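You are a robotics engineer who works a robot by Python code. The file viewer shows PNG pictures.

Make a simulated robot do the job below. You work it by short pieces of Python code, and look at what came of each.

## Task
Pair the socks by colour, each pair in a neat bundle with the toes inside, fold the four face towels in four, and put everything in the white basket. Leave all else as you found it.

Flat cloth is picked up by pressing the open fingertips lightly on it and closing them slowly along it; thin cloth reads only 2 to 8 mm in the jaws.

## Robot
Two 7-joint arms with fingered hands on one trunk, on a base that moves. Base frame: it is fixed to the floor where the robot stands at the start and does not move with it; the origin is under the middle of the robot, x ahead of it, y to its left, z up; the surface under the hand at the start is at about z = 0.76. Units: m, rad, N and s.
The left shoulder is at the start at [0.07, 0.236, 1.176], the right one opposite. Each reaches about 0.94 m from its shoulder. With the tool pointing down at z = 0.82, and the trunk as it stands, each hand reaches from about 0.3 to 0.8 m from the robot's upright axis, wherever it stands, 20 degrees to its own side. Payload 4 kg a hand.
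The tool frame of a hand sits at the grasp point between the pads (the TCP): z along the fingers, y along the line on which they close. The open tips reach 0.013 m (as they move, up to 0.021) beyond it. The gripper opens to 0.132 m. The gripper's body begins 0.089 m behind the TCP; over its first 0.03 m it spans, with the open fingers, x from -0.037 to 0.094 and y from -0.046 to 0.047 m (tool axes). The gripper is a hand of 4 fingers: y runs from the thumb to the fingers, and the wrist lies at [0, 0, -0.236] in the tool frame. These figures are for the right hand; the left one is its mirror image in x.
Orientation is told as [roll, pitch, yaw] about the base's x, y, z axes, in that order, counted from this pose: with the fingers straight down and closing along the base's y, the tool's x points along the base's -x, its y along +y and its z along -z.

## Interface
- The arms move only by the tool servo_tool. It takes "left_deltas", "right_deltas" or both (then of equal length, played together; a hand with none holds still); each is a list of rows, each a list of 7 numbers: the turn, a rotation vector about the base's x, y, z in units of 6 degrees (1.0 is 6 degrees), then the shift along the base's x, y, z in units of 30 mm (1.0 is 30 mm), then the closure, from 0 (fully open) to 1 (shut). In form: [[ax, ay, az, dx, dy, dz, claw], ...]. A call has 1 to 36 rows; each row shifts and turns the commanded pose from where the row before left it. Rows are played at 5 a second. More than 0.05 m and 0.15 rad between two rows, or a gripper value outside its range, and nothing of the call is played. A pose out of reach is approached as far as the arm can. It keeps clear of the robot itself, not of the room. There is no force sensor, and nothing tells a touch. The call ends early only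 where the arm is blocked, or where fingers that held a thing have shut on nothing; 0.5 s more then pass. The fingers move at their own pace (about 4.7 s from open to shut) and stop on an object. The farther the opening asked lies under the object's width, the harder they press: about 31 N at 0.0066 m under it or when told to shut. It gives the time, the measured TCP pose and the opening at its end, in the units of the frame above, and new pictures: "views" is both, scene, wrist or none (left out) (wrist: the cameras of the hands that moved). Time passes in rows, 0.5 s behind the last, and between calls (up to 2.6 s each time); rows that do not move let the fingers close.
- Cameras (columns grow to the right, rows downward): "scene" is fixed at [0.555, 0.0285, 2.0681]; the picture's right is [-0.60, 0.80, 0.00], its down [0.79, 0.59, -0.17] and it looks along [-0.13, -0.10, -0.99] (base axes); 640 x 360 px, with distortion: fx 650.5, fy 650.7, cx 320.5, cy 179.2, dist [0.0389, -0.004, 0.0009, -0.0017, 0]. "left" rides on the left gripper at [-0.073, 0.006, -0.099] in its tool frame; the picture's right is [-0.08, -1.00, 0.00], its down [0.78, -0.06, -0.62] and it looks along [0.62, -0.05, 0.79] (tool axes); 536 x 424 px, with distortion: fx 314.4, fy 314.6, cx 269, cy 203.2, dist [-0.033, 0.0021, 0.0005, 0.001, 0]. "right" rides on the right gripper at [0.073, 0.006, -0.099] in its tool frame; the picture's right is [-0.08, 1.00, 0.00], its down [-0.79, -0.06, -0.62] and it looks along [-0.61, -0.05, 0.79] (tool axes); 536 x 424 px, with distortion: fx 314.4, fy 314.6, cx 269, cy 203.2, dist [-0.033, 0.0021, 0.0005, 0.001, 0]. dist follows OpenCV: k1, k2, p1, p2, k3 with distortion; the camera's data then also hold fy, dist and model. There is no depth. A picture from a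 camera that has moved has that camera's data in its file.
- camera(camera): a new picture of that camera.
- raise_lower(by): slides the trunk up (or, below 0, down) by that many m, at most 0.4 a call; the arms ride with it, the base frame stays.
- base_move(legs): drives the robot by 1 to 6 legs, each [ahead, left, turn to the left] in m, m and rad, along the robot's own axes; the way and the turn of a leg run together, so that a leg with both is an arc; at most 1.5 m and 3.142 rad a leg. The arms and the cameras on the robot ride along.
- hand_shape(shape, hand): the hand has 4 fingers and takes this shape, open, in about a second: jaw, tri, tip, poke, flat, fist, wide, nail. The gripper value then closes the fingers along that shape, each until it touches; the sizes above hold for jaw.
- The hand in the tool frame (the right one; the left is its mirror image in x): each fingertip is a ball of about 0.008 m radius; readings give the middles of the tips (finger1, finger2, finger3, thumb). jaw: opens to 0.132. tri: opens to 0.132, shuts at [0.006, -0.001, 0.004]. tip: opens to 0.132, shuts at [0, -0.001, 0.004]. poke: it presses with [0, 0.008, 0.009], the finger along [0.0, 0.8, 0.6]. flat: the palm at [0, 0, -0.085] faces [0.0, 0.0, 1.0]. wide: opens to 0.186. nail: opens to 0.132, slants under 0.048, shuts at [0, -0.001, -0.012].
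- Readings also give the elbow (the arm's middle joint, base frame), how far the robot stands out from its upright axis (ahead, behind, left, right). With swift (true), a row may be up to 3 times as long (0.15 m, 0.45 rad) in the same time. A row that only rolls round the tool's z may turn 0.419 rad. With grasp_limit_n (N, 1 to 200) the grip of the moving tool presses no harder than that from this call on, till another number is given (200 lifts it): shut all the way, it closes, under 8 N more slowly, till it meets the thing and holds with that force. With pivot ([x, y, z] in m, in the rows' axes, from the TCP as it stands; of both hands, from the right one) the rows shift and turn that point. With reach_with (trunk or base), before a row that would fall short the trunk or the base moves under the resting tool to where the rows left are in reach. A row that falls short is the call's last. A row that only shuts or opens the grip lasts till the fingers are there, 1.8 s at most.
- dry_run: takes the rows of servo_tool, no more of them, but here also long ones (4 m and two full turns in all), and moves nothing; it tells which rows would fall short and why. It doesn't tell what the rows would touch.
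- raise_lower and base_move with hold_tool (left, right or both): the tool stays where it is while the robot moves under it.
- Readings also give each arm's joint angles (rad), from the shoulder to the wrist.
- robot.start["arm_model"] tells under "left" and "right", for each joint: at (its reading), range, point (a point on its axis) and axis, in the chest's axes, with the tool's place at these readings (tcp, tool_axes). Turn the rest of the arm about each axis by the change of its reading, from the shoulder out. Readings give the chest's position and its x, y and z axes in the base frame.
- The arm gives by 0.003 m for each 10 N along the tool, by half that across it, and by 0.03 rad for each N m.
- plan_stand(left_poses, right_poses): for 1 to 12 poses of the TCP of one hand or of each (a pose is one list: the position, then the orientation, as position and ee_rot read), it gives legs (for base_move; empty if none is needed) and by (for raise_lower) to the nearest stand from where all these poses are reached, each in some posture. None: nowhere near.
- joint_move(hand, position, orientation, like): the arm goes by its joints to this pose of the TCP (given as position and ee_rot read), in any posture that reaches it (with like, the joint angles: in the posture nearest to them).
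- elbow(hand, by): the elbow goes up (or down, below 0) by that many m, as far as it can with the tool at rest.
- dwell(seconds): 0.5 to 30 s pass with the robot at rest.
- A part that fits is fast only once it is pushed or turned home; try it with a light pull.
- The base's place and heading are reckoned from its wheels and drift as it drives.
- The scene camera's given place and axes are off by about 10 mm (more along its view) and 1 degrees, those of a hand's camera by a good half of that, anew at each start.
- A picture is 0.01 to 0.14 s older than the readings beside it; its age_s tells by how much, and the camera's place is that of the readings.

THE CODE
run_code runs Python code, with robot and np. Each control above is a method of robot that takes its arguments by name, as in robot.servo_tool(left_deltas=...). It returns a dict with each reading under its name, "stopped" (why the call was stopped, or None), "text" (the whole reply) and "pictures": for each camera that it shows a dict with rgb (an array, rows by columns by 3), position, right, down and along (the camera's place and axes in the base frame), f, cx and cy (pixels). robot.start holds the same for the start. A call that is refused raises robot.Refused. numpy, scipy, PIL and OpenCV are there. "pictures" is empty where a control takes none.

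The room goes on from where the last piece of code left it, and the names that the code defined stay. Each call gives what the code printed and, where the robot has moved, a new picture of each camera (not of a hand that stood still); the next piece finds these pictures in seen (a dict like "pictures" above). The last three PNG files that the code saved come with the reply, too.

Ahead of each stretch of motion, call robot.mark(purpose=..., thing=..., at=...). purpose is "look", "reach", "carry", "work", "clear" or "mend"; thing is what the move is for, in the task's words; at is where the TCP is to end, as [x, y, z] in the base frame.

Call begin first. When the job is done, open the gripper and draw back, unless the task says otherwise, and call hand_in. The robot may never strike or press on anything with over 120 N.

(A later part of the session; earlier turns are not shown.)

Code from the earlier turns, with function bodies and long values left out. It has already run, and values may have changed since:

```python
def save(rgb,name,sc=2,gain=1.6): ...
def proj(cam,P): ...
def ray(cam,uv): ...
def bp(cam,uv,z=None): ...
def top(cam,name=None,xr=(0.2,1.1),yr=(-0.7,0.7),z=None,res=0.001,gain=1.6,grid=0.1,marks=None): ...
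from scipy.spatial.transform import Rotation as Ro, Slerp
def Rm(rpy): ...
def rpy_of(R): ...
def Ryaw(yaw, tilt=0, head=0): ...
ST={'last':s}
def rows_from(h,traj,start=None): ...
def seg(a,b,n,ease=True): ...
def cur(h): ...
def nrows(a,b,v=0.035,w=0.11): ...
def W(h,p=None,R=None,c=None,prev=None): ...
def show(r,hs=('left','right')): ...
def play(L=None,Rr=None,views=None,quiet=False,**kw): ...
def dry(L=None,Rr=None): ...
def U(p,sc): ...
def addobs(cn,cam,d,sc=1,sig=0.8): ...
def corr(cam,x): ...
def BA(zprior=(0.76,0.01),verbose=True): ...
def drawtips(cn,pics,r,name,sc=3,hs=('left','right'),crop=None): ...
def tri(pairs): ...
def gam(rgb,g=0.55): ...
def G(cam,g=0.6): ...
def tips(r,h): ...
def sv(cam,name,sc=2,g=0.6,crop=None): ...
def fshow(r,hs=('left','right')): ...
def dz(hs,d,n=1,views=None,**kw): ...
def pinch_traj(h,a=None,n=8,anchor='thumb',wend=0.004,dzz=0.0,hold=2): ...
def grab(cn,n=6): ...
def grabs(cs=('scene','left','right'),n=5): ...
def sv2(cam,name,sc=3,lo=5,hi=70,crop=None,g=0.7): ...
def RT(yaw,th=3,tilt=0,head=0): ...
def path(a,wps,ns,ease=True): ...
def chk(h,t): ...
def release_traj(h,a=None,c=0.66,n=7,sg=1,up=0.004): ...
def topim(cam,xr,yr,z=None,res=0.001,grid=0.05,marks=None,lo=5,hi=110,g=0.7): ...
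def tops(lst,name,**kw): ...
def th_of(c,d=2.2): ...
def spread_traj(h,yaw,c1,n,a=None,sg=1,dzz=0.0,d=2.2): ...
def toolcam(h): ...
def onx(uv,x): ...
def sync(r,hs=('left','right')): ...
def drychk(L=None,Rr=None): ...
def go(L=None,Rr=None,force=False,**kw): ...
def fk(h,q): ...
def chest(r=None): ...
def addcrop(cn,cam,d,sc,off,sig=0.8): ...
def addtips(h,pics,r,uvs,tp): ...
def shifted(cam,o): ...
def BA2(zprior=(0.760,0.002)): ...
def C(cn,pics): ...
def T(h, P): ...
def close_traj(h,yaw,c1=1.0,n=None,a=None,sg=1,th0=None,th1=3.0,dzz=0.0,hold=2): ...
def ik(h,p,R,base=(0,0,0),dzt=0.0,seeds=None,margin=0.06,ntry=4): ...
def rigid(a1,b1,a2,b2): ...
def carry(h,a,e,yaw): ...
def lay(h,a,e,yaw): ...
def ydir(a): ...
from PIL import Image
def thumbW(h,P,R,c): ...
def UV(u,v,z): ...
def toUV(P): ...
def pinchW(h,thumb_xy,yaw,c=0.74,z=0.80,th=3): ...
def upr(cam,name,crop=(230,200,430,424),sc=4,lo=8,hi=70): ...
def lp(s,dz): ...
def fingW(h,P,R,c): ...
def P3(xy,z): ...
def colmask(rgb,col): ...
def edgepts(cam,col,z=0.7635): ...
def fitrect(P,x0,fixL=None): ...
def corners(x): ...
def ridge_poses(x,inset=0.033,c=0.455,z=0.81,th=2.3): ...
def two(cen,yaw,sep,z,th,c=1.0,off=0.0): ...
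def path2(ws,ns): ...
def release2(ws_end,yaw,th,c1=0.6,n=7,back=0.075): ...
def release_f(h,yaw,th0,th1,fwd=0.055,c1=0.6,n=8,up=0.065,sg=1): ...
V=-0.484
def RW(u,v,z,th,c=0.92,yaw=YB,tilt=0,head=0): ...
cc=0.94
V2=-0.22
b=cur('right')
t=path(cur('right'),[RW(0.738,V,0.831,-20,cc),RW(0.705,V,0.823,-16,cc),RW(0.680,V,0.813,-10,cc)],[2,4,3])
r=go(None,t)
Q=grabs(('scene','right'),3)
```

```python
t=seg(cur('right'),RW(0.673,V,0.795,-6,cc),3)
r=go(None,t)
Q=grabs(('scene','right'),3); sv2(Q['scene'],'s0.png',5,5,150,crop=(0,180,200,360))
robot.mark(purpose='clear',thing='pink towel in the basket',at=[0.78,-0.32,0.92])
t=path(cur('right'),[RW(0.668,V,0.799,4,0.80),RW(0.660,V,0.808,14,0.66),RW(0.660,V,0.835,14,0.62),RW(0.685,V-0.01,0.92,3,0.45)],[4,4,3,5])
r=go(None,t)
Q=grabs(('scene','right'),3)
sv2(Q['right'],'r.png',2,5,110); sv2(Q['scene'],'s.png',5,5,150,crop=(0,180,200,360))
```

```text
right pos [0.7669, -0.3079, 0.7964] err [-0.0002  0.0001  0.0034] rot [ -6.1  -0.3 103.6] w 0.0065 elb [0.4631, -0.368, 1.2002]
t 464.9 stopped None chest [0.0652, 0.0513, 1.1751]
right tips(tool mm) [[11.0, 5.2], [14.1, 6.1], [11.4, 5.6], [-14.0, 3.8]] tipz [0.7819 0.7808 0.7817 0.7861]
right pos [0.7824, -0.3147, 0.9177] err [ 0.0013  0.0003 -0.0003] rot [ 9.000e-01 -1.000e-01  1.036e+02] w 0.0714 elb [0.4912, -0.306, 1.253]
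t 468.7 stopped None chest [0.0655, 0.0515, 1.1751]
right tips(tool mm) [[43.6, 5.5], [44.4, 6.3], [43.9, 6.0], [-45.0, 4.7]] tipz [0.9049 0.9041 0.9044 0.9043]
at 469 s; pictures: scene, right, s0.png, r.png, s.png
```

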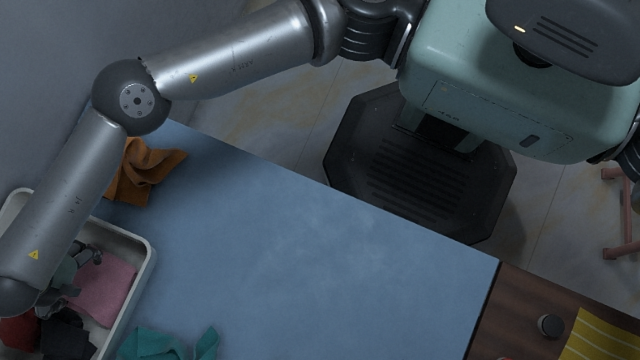

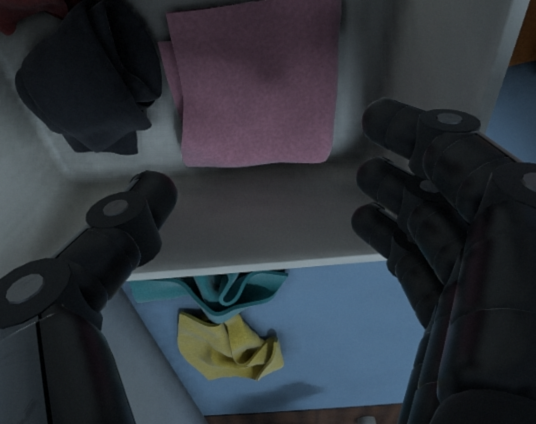

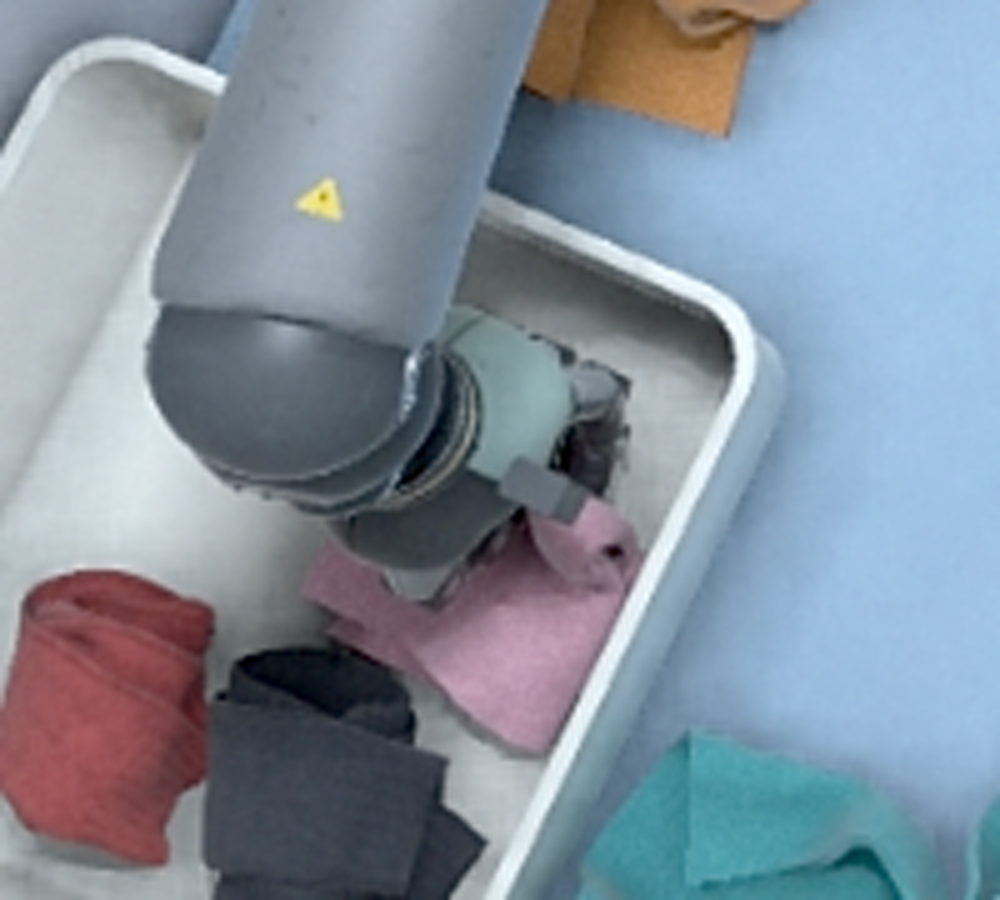

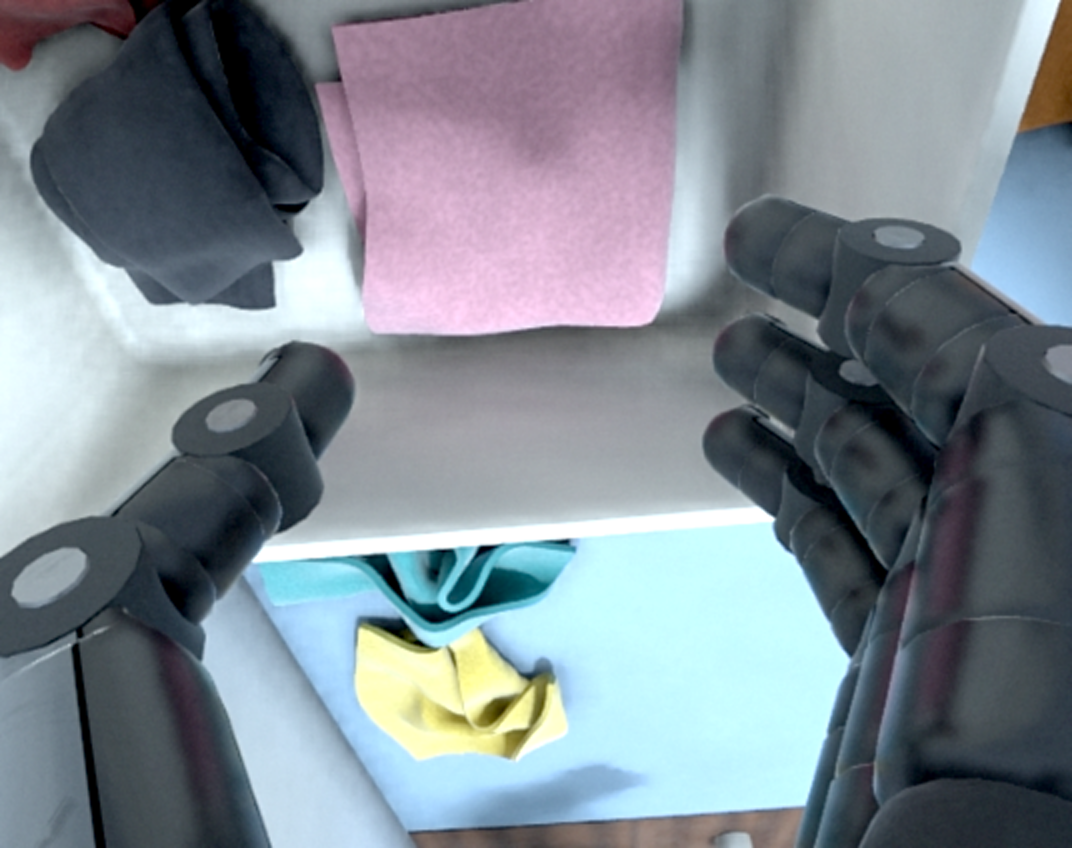

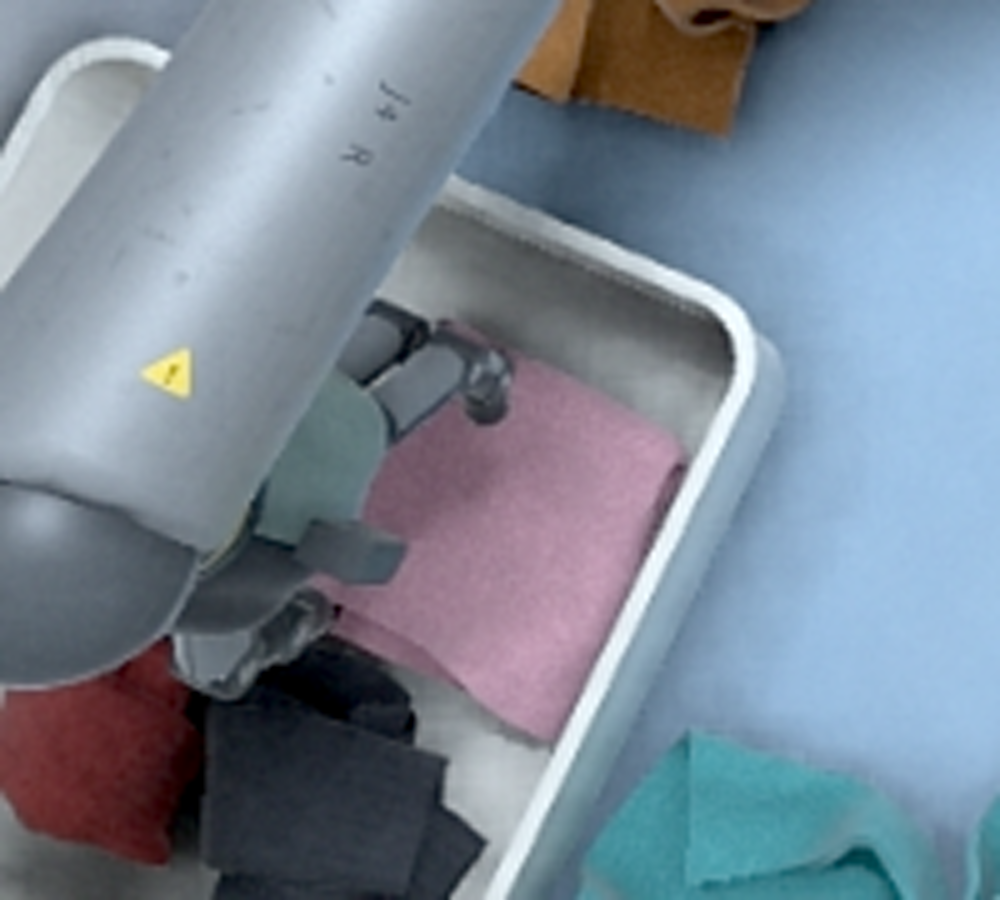

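```python
Q=grabs()
sv2(Q['scene'],'a.png',2,5,140)
tops((('scene',Q),),'b.png',xr=(0.35,1.0),yr=(-0.65,0.35),res=0.001,z=0.765,hi=140)
sv2(Q['left'],'c.png',2,5,90)
```

```text
at 469 s; pictures: a.png, b.png, c.png
```

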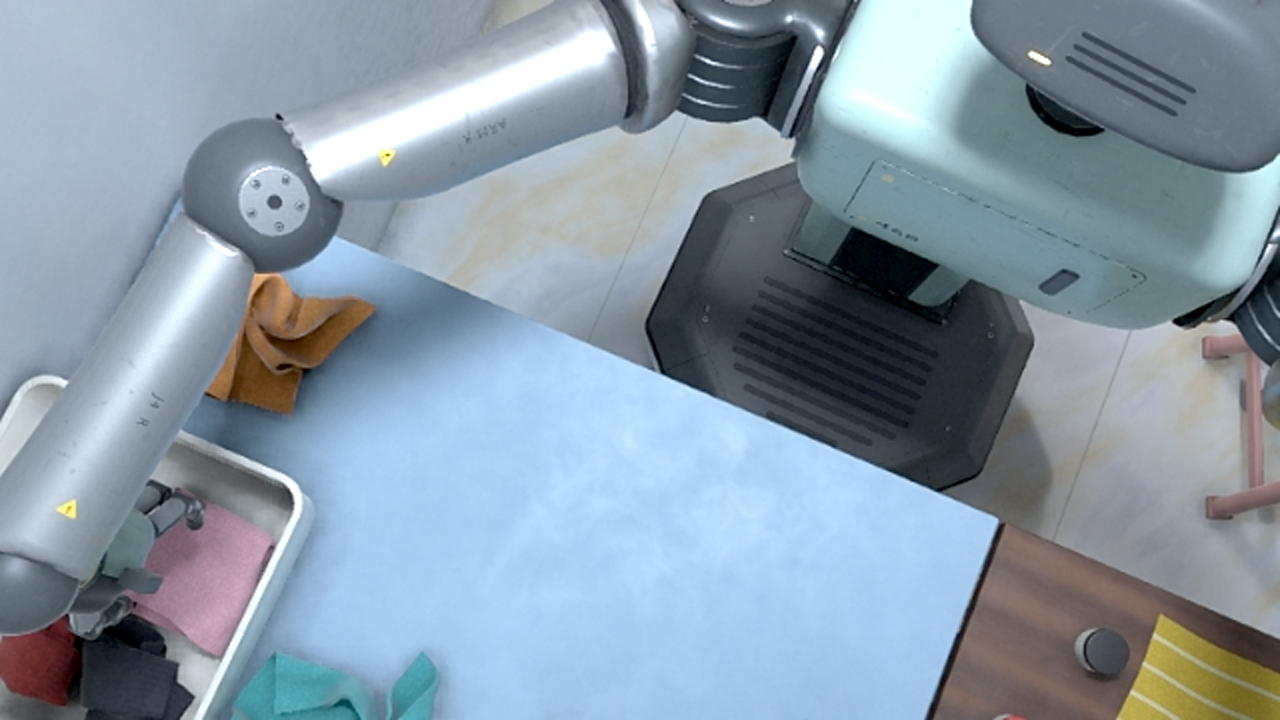

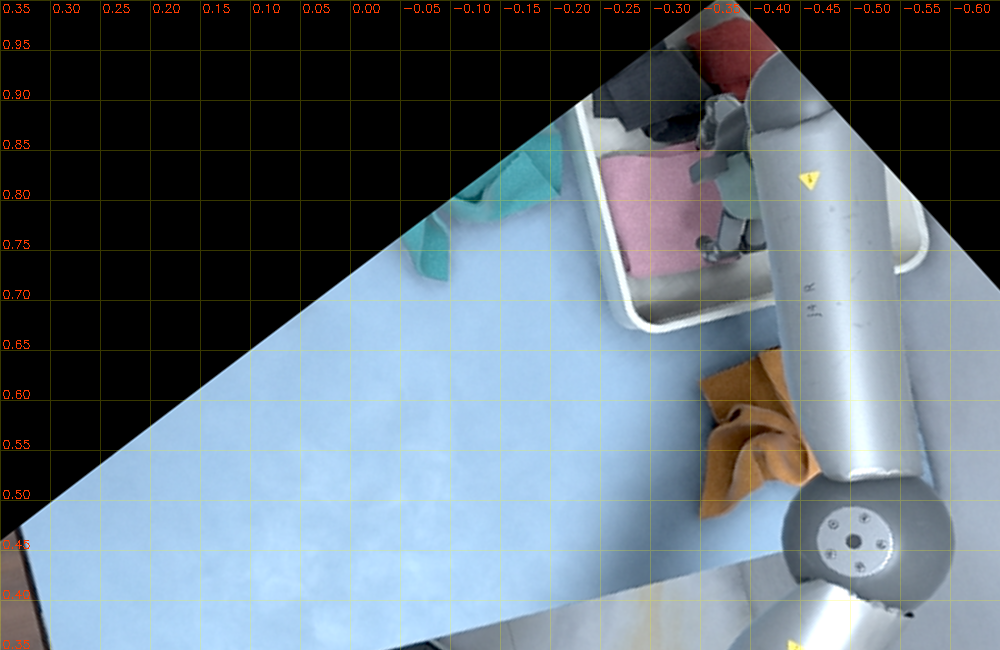

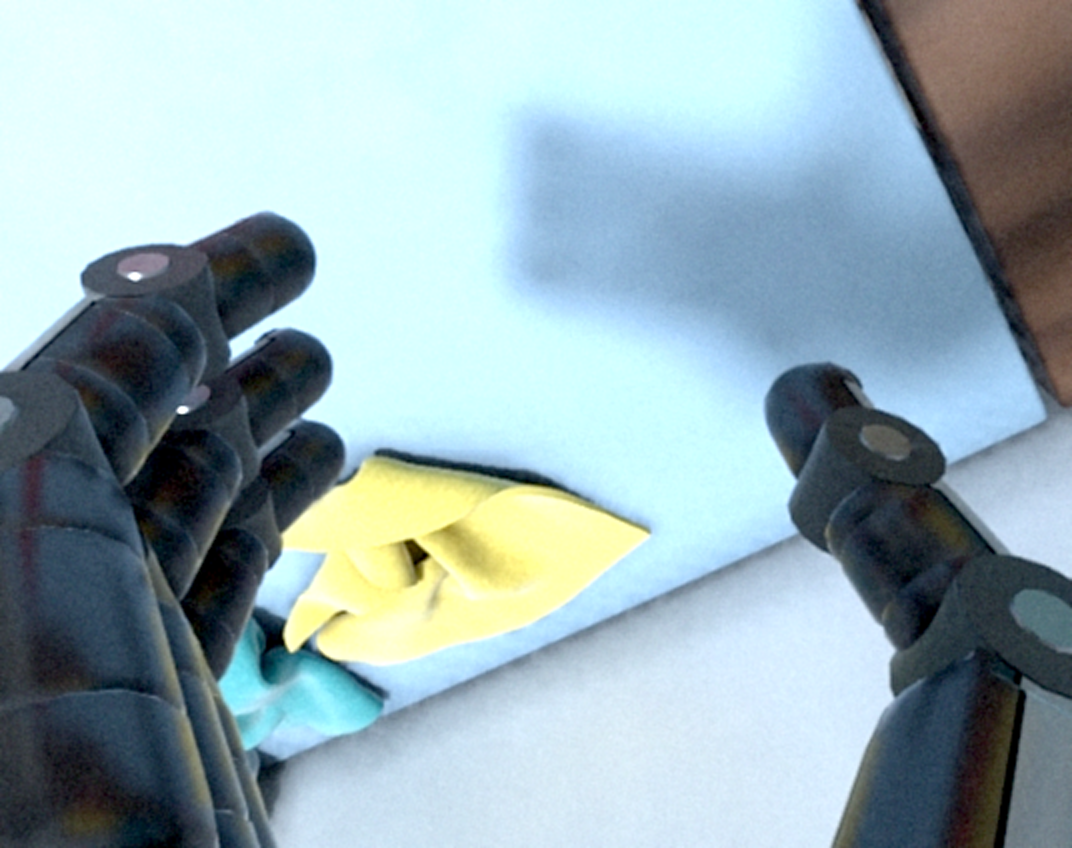

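```python
r=ST['last']; print(r['text'])
sv2(Q['right'],'a.png',2,5,90)
tops((('left',Q),),'b.png',xr=(0.6,1.0),yr=(-0.2,0.35),res=0.0006,z=0.768,hi=110)
```

```text
t: 468.7
left_position: [0.6001, 0.2582, 0.9012]
left_ee_rot: [0.038, -0.005, 2.616]
left_gripper_width: 0.0847
left_shape: jaw
left_fingertips: [[-0.0237, 0.0498, 0.0059], [-0.0008, 0.0497, 0.0058], [0.0231, 0.0503, 0.0059], [0.0007, -0.0538, 0.0043]]
left_joint angles: [1.909, 0.267, -1.984, 1.475, -1.267, 0.389, 0.433]
left_elbow: [0.3749, 0.437, 1.2771]
right_position: [0.7824, -0.3147, 0.9177]
right_ee_rot: [0.016, -0.002, 1.808]
right_gripper_width: 0.0714
right_shape: jaw
right_fingertips: [[0.0225, 0.0436, 0.0055], [-0.0008, 0.0444, 0.0063], [-0.023, 0.0439, 0.006], [0.0002, -0.045, 0.0047]]
right_joint angles: [1.932, 0.728, -2.299, 0.831, -1.407, 0.52, -1.525]
right_elbow: [0.4912, -0.306, 1.253]
right joints allow a turn about the tool's z of: [4.538, -1.571]
trunk travel left (down, up): [-0.655, 0.285]
robot x, y, heading: [0.0616, 0.0544, 0.239]
stands out: [0.69, 0.29, 0.38, 0.62]
chest position: [0.0655, 0.0515, 1.1751]
chest axes: [[0.9716, 0.2366, -0.0044], [-0.2366, 0.9716, 0.0014], [0.0046, -0.0003, 1.0]]
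at 469 s; pictures: a.png, b.png
```

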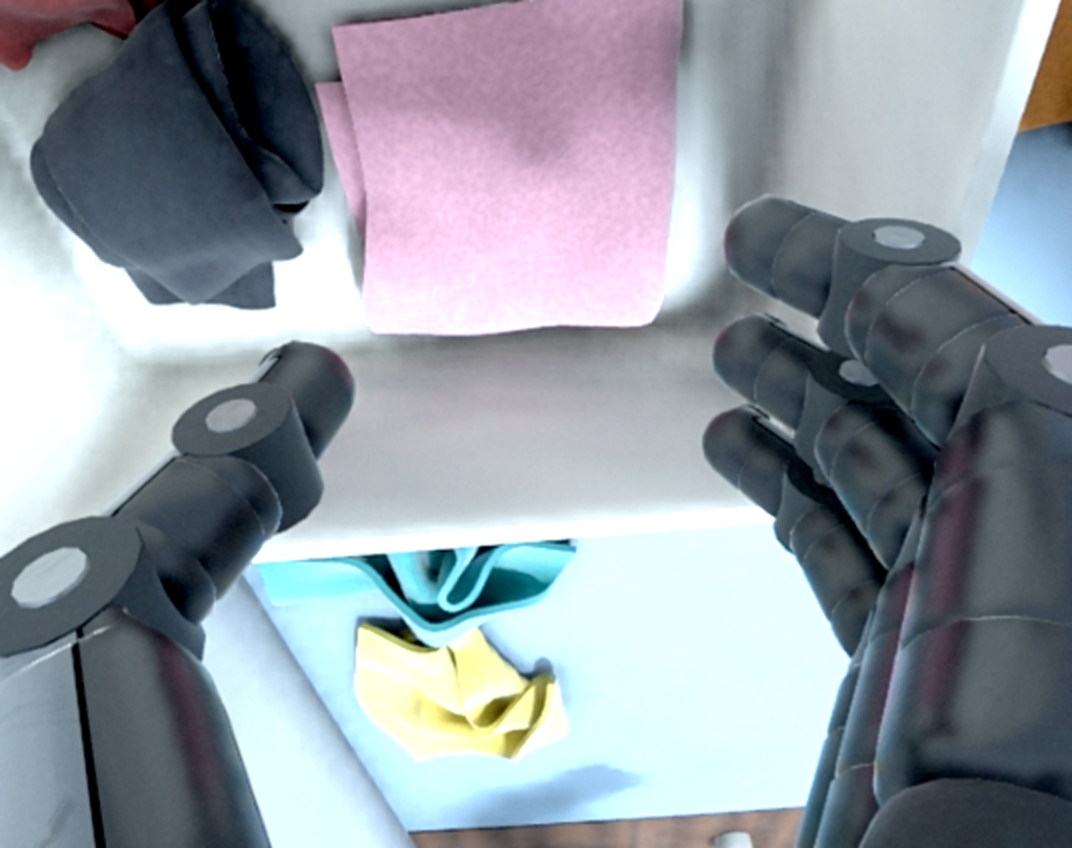

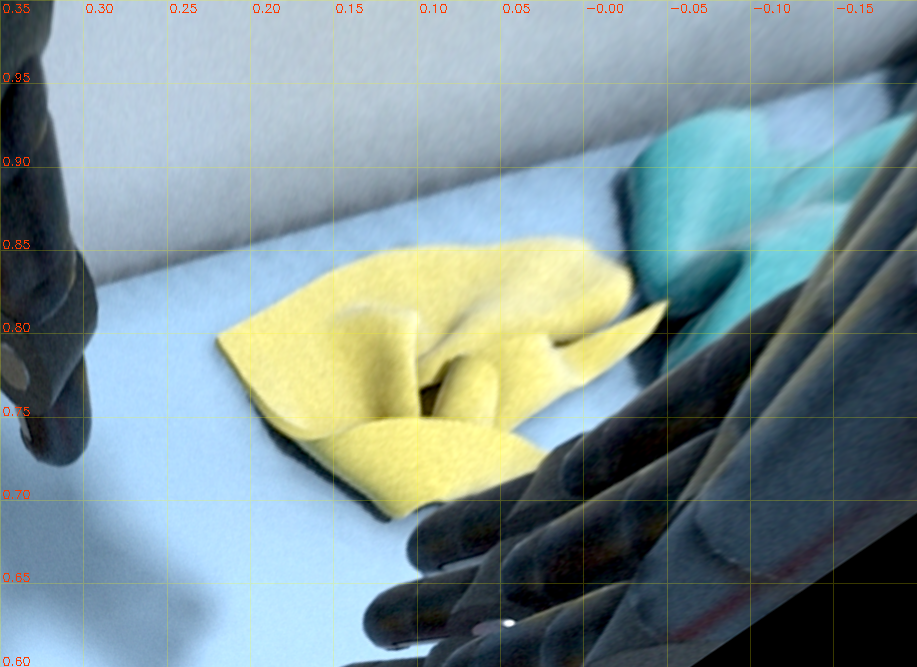

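```python
tops((('scene',Q),),'a.png',xr=(0.42,0.72),yr=(-0.60,-0.28),res=0.0004,z=0.765,hi=110)
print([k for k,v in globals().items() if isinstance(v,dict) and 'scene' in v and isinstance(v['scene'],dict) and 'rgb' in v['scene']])
print(robot.start.keys())
```

```text
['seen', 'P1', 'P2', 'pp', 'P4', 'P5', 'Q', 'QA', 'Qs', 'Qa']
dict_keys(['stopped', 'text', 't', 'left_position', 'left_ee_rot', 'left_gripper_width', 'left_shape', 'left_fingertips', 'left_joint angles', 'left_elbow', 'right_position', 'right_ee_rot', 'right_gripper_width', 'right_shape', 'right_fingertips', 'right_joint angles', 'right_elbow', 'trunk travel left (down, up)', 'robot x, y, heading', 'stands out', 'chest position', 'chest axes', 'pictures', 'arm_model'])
at 469 s; pictures: a.png
```

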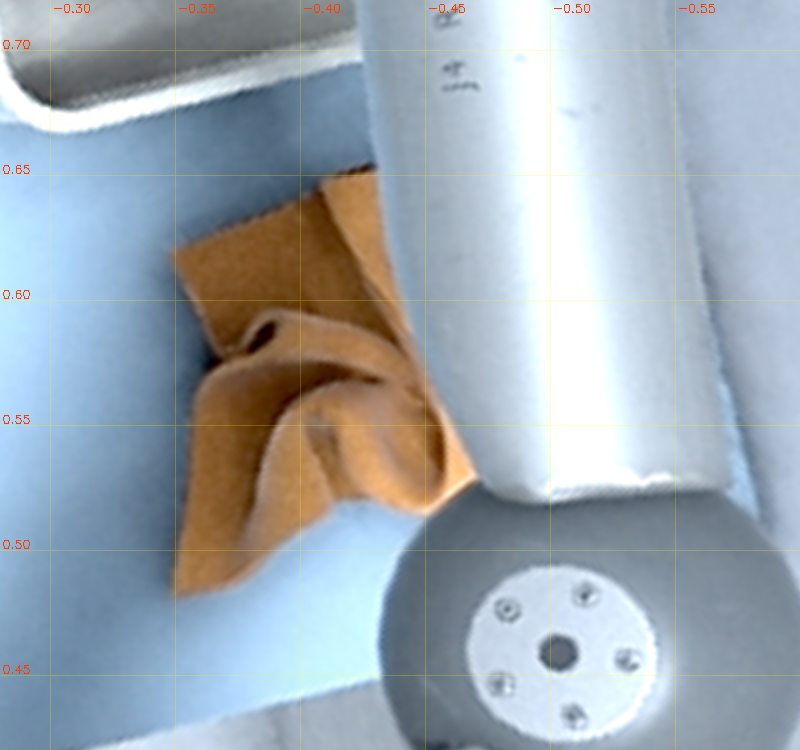

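```python
ims=[topim(C('scene',globals()[k]),xr=(0.42,0.72),yr=(-0.62,-0.28),res=0.0006,z=0.765,hi=110) for k in ['P1','P2','P4','QA','Qs','Qa']]
Image.fromarray(np.vstack([np.hstack(ims[:3]),np.hstack(ims[3:])])).save('a.png')
```

```text
at 469 s; pictures: a.png
```

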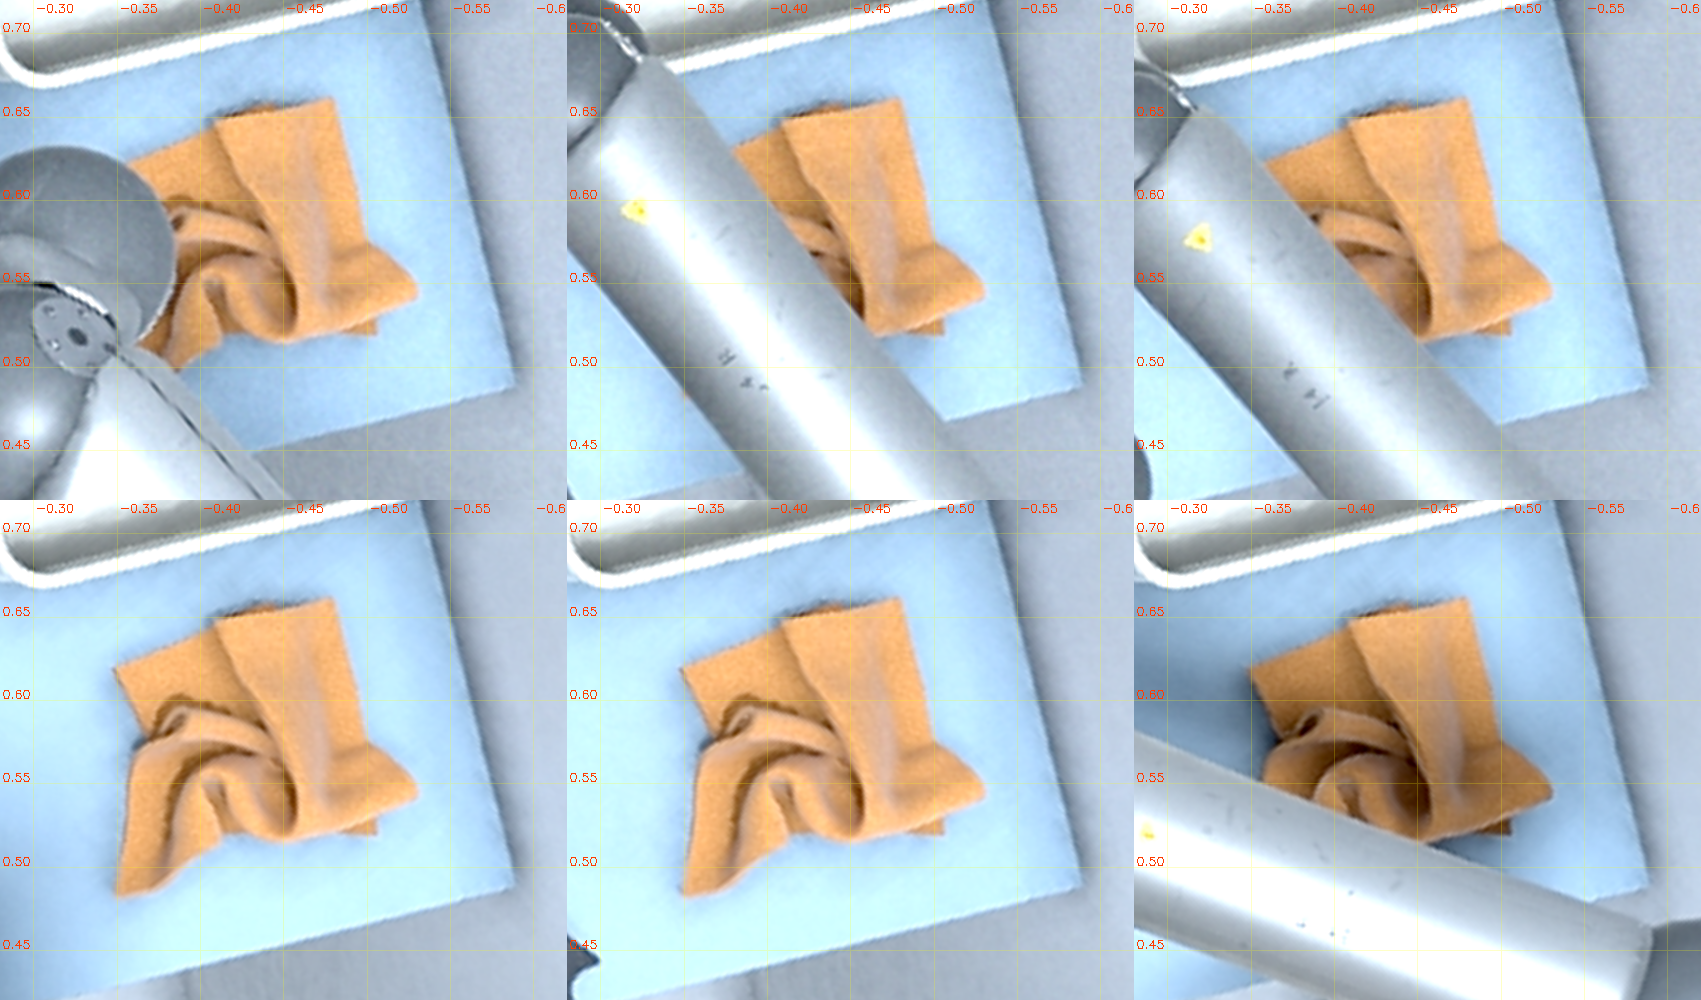

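```python
a=cur('right')
q=T('right',(0.508,-0.384,0.85)); q[2]=0.85
w1=(np.array([0.64,-0.345,0.925]),RT(68,3),0.5)
w2=(np.array([0.545,-0.37,0.90]),RT(42,3),0.58)
tr=path(a,[w1,w2,(q,RT(30,3),0.62)],[6,4,5])
robot.mark(purpose='reach',thing='orange face towel',at=[0.508,-0.384,0.775])
r=go(Rr=tr)
print(r['right_elbow'],r['stands out'],r['right_joint angles'])
Q=grabs()
sv2(Q['right'],'a.png',2,5,90)
tops((('right',Q),('scene',Q)),'b.png',xr=(0.44,0.68),yr=(-0.55,-0.30),res=0.0004,z=0.765,hi=100)
```

```text
DRY: right hand would fall short: row 8, 9, 10, 11 (row 8: joint 3, 5 at its end (1 is at the shoulder); short by 0.031 m and 0.105 rad; another posture of the arm reaches the last pose; with reach_with the robot looks for a place from which the rows are in reach)
right fingertips at the last pose, as now bent (base frame): [[0.466, -0.351, 0.845], [0.486, -0.34, 0.845], [0.506, -0.328, 0.845], [0.531, -0.417, 0.846]]
Traceback (most recent call last):
  File "code162", line 7, in <module>
    r=go(Rr=tr)
  File "code31", line 22, in go
    if not drychk(L,Rr) and not force: raise Exception('not in reach; nothing moved')
                                       ^^^^^^^^^^^^^^^^^^^^^^^^^^^^^^^^^^^^^^^^^^^^^^
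Exception: not in reach; nothing moved
at 469 s; pictures: scene
```

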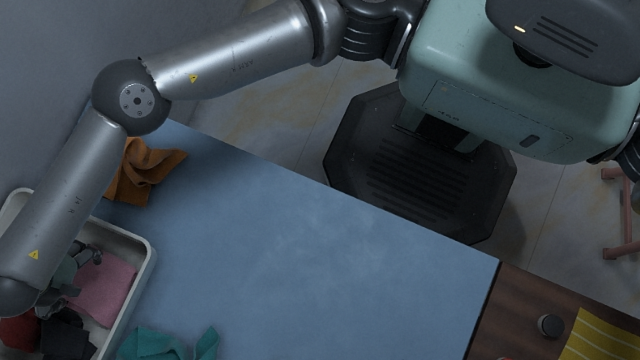

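```python
am=robot.start['arm_model']['right']
print({k:(v if k!='joints' else None) for k,v in am.items()} if isinstance(am,dict) else am)
for j in (am['joints'] if isinstance(am,dict) and 'joints' in am else []): print(j)
for tilt in (0,8,15):
  for ns in ([6,4,5],[9,6,6]):
    w1=(np.array([0.64,-0.345,0.915]),RT(68,3,tilt,-25),0.5)
    w2=(np.array([0.56,-0.37,0.875]),RT(42,3,tilt,-25),0.58)
    tr=path(a,[w1,w2,(q,RT(30,3,tilt*0.5,-25),0.62)],ns)
    print(tilt,ns,dry(Rr=tr)['text'].split('\n')[0])
```

```text
{'at': [2.13628, 0.90897, -2.24606, 1.86558, -1.27374, 0.25901, 0.88349], 'range': [[-1.15192, 2.96706], [-0.40143, 2.56563], [-2.56563, 2.56563], [0.03491, 2.51327], [-1.46608, 1.46608], [-2.00713, 2.00713], [-3.00197, 3.00197]], 'point': [[0.0658, -0.1612, 0.0007], [0.0658, -0.2344, 0.0007], [0.1198, -0.3166, 0.0353], [0.2725, -0.4933, 0.1099], [0.4831, -0.3198, 0.0387], [0.4988, -0.3329, -0.0371], [0.499, -0.3331, -0.0921]], 'axis': [[0.0, -1.0, 0.0009], [0.5387, -0.0008, -0.8425], [0.5178, -0.7886, 0.3318], [-0.0051, 0.385, 0.9229], [0.744, -0.6152, 0.2607], [0.6374, 0.7706, -0.0008], [0.0031, -0.0037, -1.0]], 'slides': [False, False, False, False, False, False, False], 'tcp': [0.4995, -0.3338, -0.2734], 'tool_axes': [[-1.0, 0.0038, -0.0031], [0.0038, 1.0, -0.0036], [0.0031, -0.0037, -1.0]]}
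0 [6, 4, 5] right hand would fall short: row 8, 9, 10, 11, 12, 13, 14, 15 (row 8: joint 3, 5 at its end (1 is at the shoulder); short by 0.009 m and 0.035 rad; another posture of the arm reaches the last pose; with reach_with the robot looks for a place from which the rows are in reach)
0 [9, 6, 6] right hand would fall short: row 12, 13, 14, 15, 16, 17, 18, 19, 20, 21 (row 12: joint 3, 5 at its end (1 is at the shoulder); short by 0.006 m and 0.017 rad; another posture of the arm reaches the last pose; with reach_with the robot looks for a place from which the rows are in reach)
8 [6, 4, 5] right hand would fall short: row 8, 9, 10, 11, 12, 13, 14, 15 (row 8: joint 3, 5 at its end (1 is at the shoulder); short by 0.017 m and 0.07 rad; another posture of the arm reaches the last pose; with reach_with the robot looks for a place from which the rows are in reach)
8 [9, 6, 6] right hand would fall short: row 12, 13, 14, 15, 16, 17, 18, 19, 20 (row 12: joint 3, 5 at its end (1 is at the shoulder); short by 0.017 m and 0.07 rad; another posture of the arm reaches the last pose; with reach_with the robot looks for a place from which the rows are in reach)
15 [6, 4, 5] right hand would fall short: row 8, 9, 10, 11, 12, 13, 14 (row 8: joint 3, 5 at its end (1 is at the shoulder); short by 0.024 m and 0.105 rad; another posture of the arm reaches the last pose; with reach_with the robot looks for a place from which the rows are in reach)
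15 [9, 6, 6] right hand would fall short: row 11, 12, 13, 14, 15, 16, 17, 18, 19, 20 (row 11: joint 3, 5 at its end (1 is at the shoulder); short by 0.006 m and 0.017 rad; another posture of the arm reaches the last pose; with reach_with the robot looks for a place from which the rows are in reach)
at 469 s; pictures: scene
```

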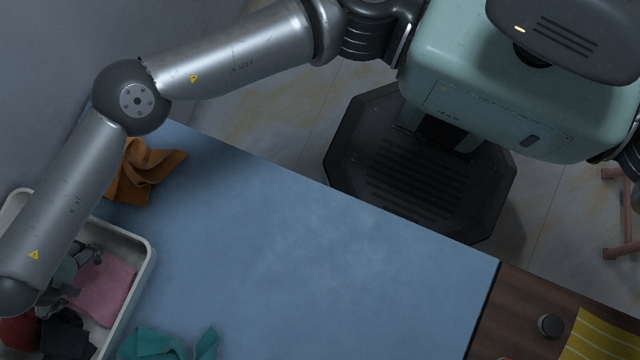

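```python
def mk(y1,z1,y2,z2,zf=0.83,tilt=0,head=0):
    q=T('right',(0.508,-0.384,zf)); q[2]=zf
    w1=(np.array([0.645,y1,z1]),RT(72,3,tilt,head),0.5)
    w2=(np.array([0.56,y2,z2]),RT(48,3,tilt,head),0.58)
    qq=q.copy(); qq[2]=0.7725
    return path(a,[w1,w2,(q,RT(30,3),0.62),(qq,RT(30,3),0.62)],[7,5,5,4])
for args in [(-0.31,0.91,-0.33,0.86),(-0.28,0.905,-0.30,0.85),(-0.30,0.905,-0.33,0.84,0.81),(-0.30,0.905,-0.33,0.84,0.81,10,160),(-0.30,0.905,-0.33,0.84,0.81,10,70),(-0.30,0.905,-0.33,0.84,0.81,10,-110)]:
    print(args,dry(Rr=mk(*args))['text'].split('\n')[0][:260])
```

```text
(-0.31, 0.91, -0.33, 0.86) right hand would fall short: row 13, 14, 15, 16 (row 13: joint 3, 5 at its end (1 is at the shoulder); short by 0.01 m and 0.035 rad; another posture of the arm reaches the last pose; with reach_with the robot looks for a place from which the rows are in reach
(-0.28, 0.905, -0.3, 0.85) right hand would fall short: row 14, 15, 16, 17 (row 14: joint 3, 5 at its end (1 is at the shoulder); short by 0.01 m and 0.017 rad; another posture of the arm reaches the last pose; with reach_with the robot looks for a place from which the rows are in reach
(-0.3, 0.905, -0.33, 0.84, 0.81) right hand would fall short: row 14, 15, 16 (row 14: joint 5 at its end (1 is at the shoulder); short by 0.012 m and 0.035 rad; another posture of the arm reaches the last pose; with reach_with the robot looks for a place from which the rows are in reach)
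(-0.3, 0.905, -0.33, 0.84, 0.81, 10, 160) right hand would fall short: row 15, 16, 17 (row 15: joint 3, 5 at its end (1 is at the shoulder); short by 0.017 m and 0.07 rad; another posture of the arm reaches the last pose; with reach_with the robot looks for a place from which the rows are in reach)
(-0.3, 0.905, -0.33, 0.84, 0.81, 10, 70) every row is in reach
(-0.3, 0.905, -0.33, 0.84, 0.81, 10, -110) right hand would fall short: row 15, 16 (row 15: joint 3, 5 at its end (1 is at the shoulder); short by 0.019 m and 0.07 rad; another posture of the arm reaches the last pose; with reach_with the robot looks for a place from which the rows are in reach)
at 469 s; pictures: scene
```

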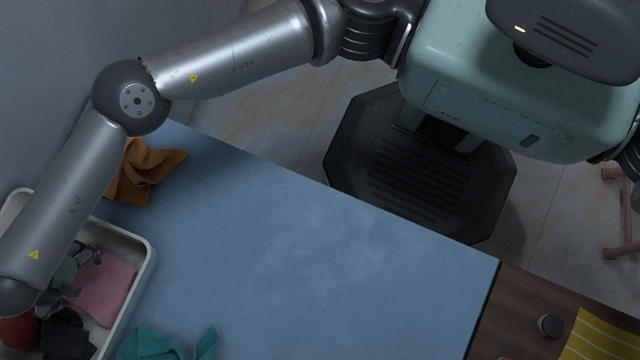

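```python
q=T('right',(0.510,-0.380,0.828)); q[2]=0.828
w1=(np.array([0.645,-0.315,0.915]),RT(72,3,10,75),0.5)
w2=(np.array([0.56,-0.345,0.87]),RT(48,3,13,75),0.58)
tr=path(a,[w1,w2,(q,RT(30,3,8,75),0.62)],[7,5,5])
qq=q.copy(); qq[2]=0.7725
print(dry(Rr=tr+seg(tr[-1],(qq,RT(30,3),0.62),5))['text'][:200])
r=go(Rr=tr)
print(r['right_elbow'],r['stands out'],r['right_joint angles'])
Q=grabs()
sv2(Q['right'],'a.png',2,5,90)
tops((('right',Q),('scene',Q)),'b.png',xr=(0.44,0.68),yr=(-0.55,-0.30),res=0.0004,z=0.765,hi=100)
```

```text
right hand would fall short: row 11, 12, 13, 14, 15, 16, 17 (row 11: joint 3, 5 at its end (1 is at the shoulder); short by 0.017 m and 0.07 rad; another posture of the arm reaches the last pose; with
DRY: right hand would fall short: row 11, 12, 13, 14, 15, 16, 17 (row 11: joint 3, 5 at its end (1 is at the shoulder); short by 0.017 m and 0.07 rad; another posture of the arm reaches the last pose; with reach_with the robot looks for a place from which the rows are in reach)
right fingertips at the last pose, as now bent (base frame): [[0.468, -0.347, 0.825], [0.488, -0.335, 0.827], [0.508, -0.324, 0.83], [0.533, -0.412, 0.819]]
Traceback (most recent call last):
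  File "code165", line 7, in <module>
    r=go(Rr=tr)
  File "code31", line 22, in go
    if not drychk(L,Rr) and not force: raise Exception('not in reach; nothing moved')
                                       ^^^^^^^^^^^^^^^^^^^^^^^^^^^^^^^^^^^^^^^^^^^^^^
Exception: not in reach; nothing moved
at 469 s; pictures: scene
```

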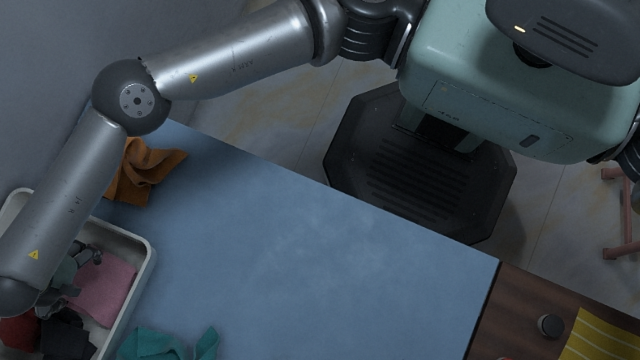

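```python
def FK(h,qj,r=None):
    m=robot.start['arm_model'][h]; r=r or ST['last']
    R=np.eye(3); t=np.zeros(3)
    for i in range(7):
        ax=np.array(m['axis'][i]); ax=ax/np.linalg.norm(ax); pt=np.array(m['point'][i])
        Ri=Ro.from_rotvec(ax*(qj[i]-m['at'][i])).as_matrix()
        t=t+R@(pt-Ri@pt); R=R@Ri
    p=R@np.array(m['tcp'])+t; Rt=R@np.array(m['tool_axes']).T
    Rc=np.array(r['chest axes']).T
    return Rc@p+np.array(r['chest position']),Rc@Rt
p_,R_=FK('right',r['right_joint angles']); print(p_,np.round(R_,3)); print(np.round(Rm(r['right_ee_rot']),3))
from scipy.optimize import minimize
def margin(h,p,R,q0=None,dz=0):
    m=robot.start['arm_model'][h]; lo,hi=np.array(m['range']).T
    q0=np.array(q0 if q0 is not None else ST['last'][h+'_joint angles'])
    def eq(x):
        pp,RR=FK(h,x[:7]); return np.r_[pp+[0,0,dz]-p,0.2*Ro.from_matrix(RR@R.T).as_rotvec()]
    so=minimize(lambda x:-x[7]+0.01*np.sum((x[:7]-q0)**2),np.r_[q0,0],method='SLSQP',constraints=[{'type':'eq','fun':eq},{'type':'ineq','fun':lambda x:np.r_[x[:7]-lo-x[7],hi-x[:7]-x[7]]}],options=dict(maxiter=80))
    return round(so.x[7],3),np.round(so.x[:7],2),round(np.abs(eq(so.x)).max(),4)
for z in (0.7725,0.83,0.87):
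    for t,hd in ((0,0),(10,75),(10,-15),(10,-105),(10,165)):
        print(z,t,hd,margin('right',np.array([0.508,-0.379,z]),RT(30,3,t,hd)))
```

```text
[ 0.77903392 -0.31452623  0.92063604] [[ 0.235 -0.972 -0.012]
 [-0.972 -0.235 -0.002]
 [-0.001  0.012 -1.   ]]
[[ 0.235 -0.972 -0.016]
 [-0.972 -0.235 -0.002]
 [-0.002  0.016 -1.   ]]
0.7725 0 0 (np.float64(0.558), array([-0.16,  1.86, -0.43,  1.96, -0.91,  0.11,  0.08]), np.float64(0.0))
0.7725 10 75 (np.float64(0.615), array([ 0.27,  1.81, -0.85,  1.9 , -0.85,  0.24, -0.06]), np.float64(0.0))
0.7725 10 -15 (np.float64(0.438), array([ 0.98,  1.77, -1.4 ,  2.07, -1.03, -0.17, -0.01]), np.float64(0.0))
0.7725 10 -105 (np.float64(0.08), array([ 2.16,  1.53, -2.49,  1.94, -1.39, -0.15,  0.12]), np.float64(0.0))
0.7725 10 165 (np.float64(0.101), array([ 2.12,  1.51, -2.46,  1.73, -1.36,  0.14, -0.08]), np.float64(0.0))
0.83 0 0 (np.float64(0.492), array([ 0.02,  1.96, -0.51,  2.02, -0.97,  0.21,  0.11]), np.float64(0.0))
0.83 10 75 (np.float64(0.55), array([ 0.34,  1.92, -0.81,  1.96, -0.92,  0.32, -0.02]), np.float64(0.0))
0.83 10 -15 (np.float64(0.367), array([ 0.75,  1.86, -1.06,  2.15, -1.1 , -0.06,  0.06]), np.float64(0.0))
0.83 10 -105 (np.float64(-0.137), array([ 1.84,  1.58, -1.95,  1.99, -1.6 , -0.1 ,  0.14]), np.float64(0.0))
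0.83 10 165 (np.float64(-0.111), array([ 2.55,  1.56, -2.68,  1.78, -1.58,  0.15, -0.08]), np.float64(0.0))
0.87 0 0 (np.float64(0.462), array([ 0.09,  2.04, -0.51,  2.05, -1.  ,  0.29,  0.12]), np.float64(0.0))
0.87 10 75 (np.float64(0.519), array([ 0.35,  2.  , -0.75,  1.99, -0.95,  0.4 , -0.  ]), np.float64(0.0))
0.87 10 -15 (np.float64(0.334), array([ 0.66,  1.93, -0.89,  2.18, -1.13,  0.04,  0.1 ]), np.float64(0.0))
0.87 10 -105 (np.float64(-0.26), array([ 1.74,  1.58, -1.71,  2.01, -1.73, -0.04,  0.15]), np.float64(0.0))
0.87 10 165 (np.float64(-0.251), array([ 2.15,  1.57, -2.14,  1.79, -1.72,  0.17, -0.08]), np.float64(0.0))
at 469 s; pictures: none, as the robot has not moved
```

```python
q=T('right',(0.508,-0.378,0.815)); q[2]=0.815
w1=(np.array([0.645,-0.30,0.908]),RT(72,3,10,70),0.5)
w2=(np.array([0.56,-0.325,0.842]),RT(48,3,10,70),0.58)
tr=path(a,[w1,w2,(q,RT(30,3,2,70),0.62)],[7,5,5])
qq=q.copy(); qq[2]=0.7725
print(dry(Rr=tr+seg(tr[-1],(qq,RT(30,3),0.62),5))['text'][:200])
r=go(Rr=tr)
print(r['right_elbow'],r['stands out'],r['right_joint angles'])
Q=grabs()
sv2(Q['right'],'a.png',2,5,90)
tops((('right',Q),('scene',Q)),'b.png',xr=(0.44,0.68),yr=(-0.55,-0.30),res=0.0004,z=0.765,hi=100)
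```

```text
every row is in reach
right fingertips at the last pose, as now bent (base frame): [[0.466, -0.346, 0.767], [0.486, -0.334, 0.767], [0.506, -0.322, 0.767], [0.53, -0.411, 0.768]]
right pos [0.508, -0.3719, 0.8159] err [0.0003 0.0006 0.0009] rot [ 1.9 -1.7 29.9] w 0.0507 elb [0.2481, -0.503, 1.161]
t 472.6 stopped None chest [0.0637, 0.0506, 1.1758]
right tips(tool mm) [[33.3, 4.7], [34.1, 4.5], [33.3, 5.8], [-34.4, 4.3]] tipz [0.8036 0.8045 0.8039 0.8025]
[0.2481, -0.503, 1.161] [0.64, 0.29, 0.38, 0.65] [1.808, 1.717, -1.923, 2.004, -1.447, -0.049, 0.003]
at 473 s; pictures: scene, right, a.png, b.png
```

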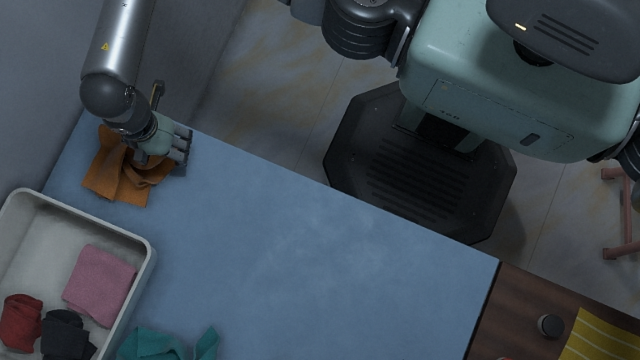

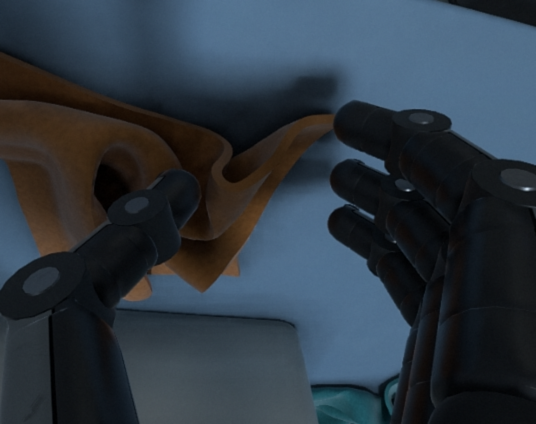

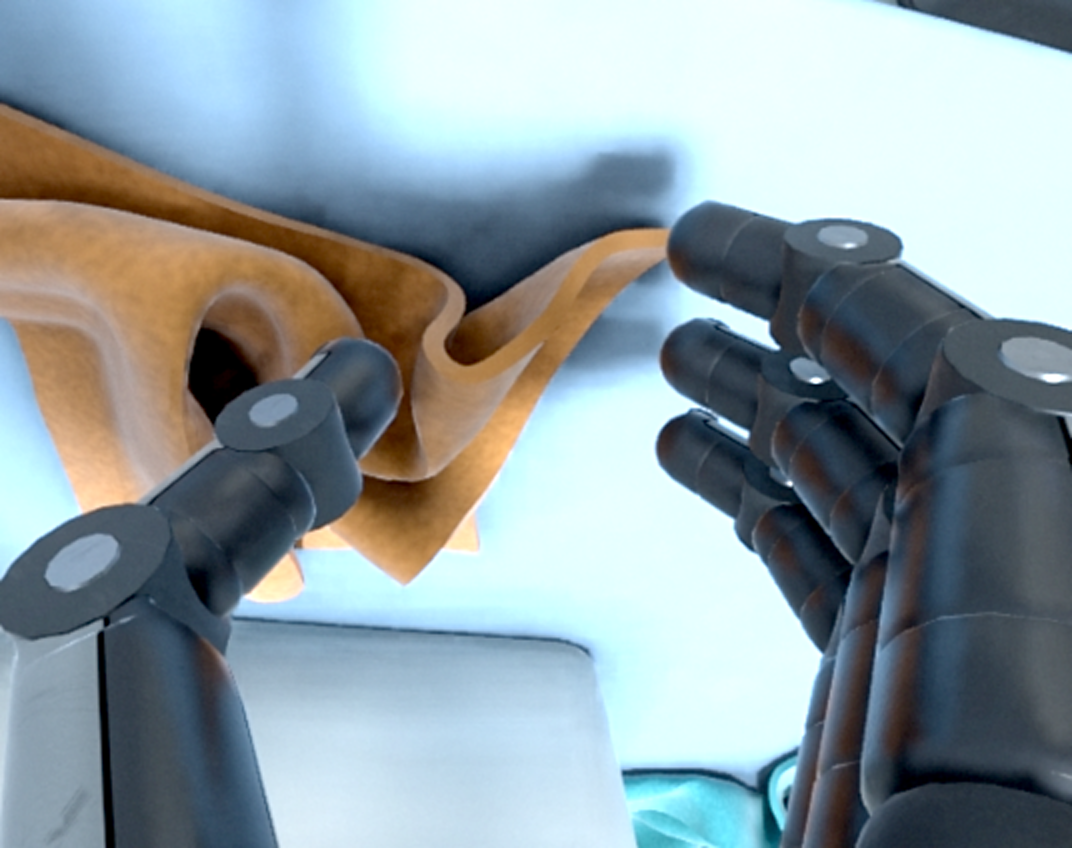

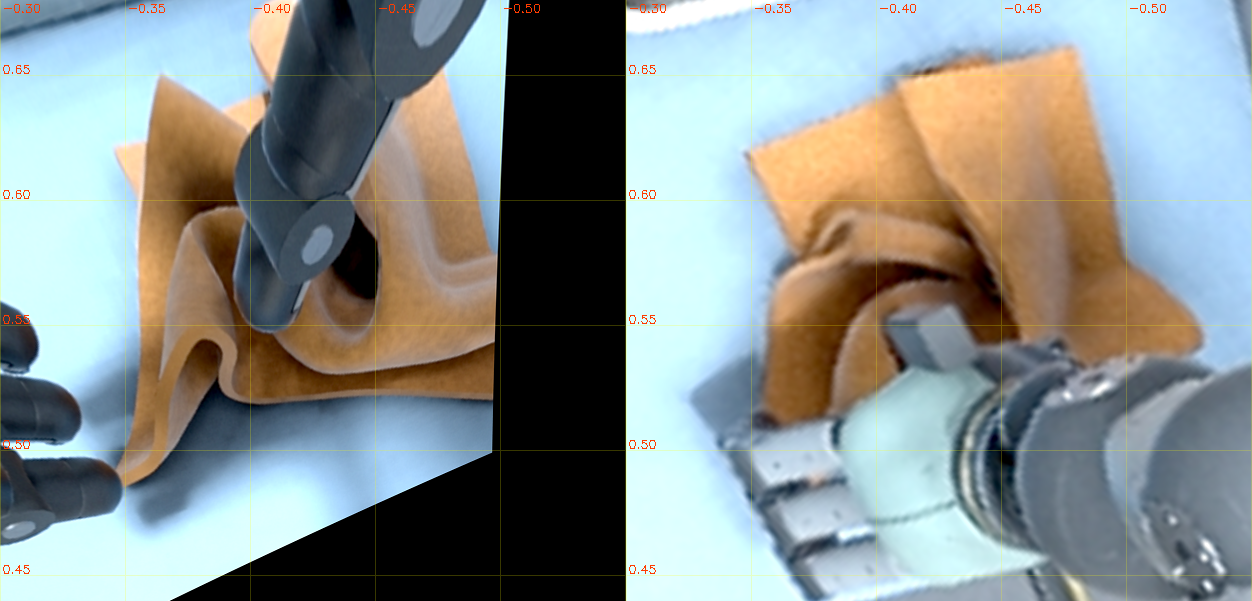

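```python
a=cur('right')
g=pinchW('right',(0.528,-0.412),15,c=0.70,z=0.793,th=3)
g1=(g[0]+np.array([0,0,0.018]),RT(18,3),0.68)
tr=path(a,[g1,g],[3,3])
tr+=close_traj('right',15,1.0,n=9,a=g,sg=0.4,th0=3,th1=3,hold=2)
r=go(Rr=tr)
Q=grabs(('scene','right'))
sv2(Q['right'],'a.png',2,5,70)
```

```text
right pos [0.5213, -0.3852, 0.7937] err [-0.0005  0.0002  0.0007] rot [ 1.1 -0.2 15.1] w 0.0071 elb [0.264, -0.5, 1.164]
t 477.7 stopped None chest [0.0638, 0.0506, 1.1758]
right tips(tool mm) [[7.8, 2.5], [13.0, 4.6], [7.9, 2.5], [-8.6, 0.8]] tipz [0.7833 0.7813 0.7834 0.7847]
at 478 s; pictures: scene, right, a.png
```

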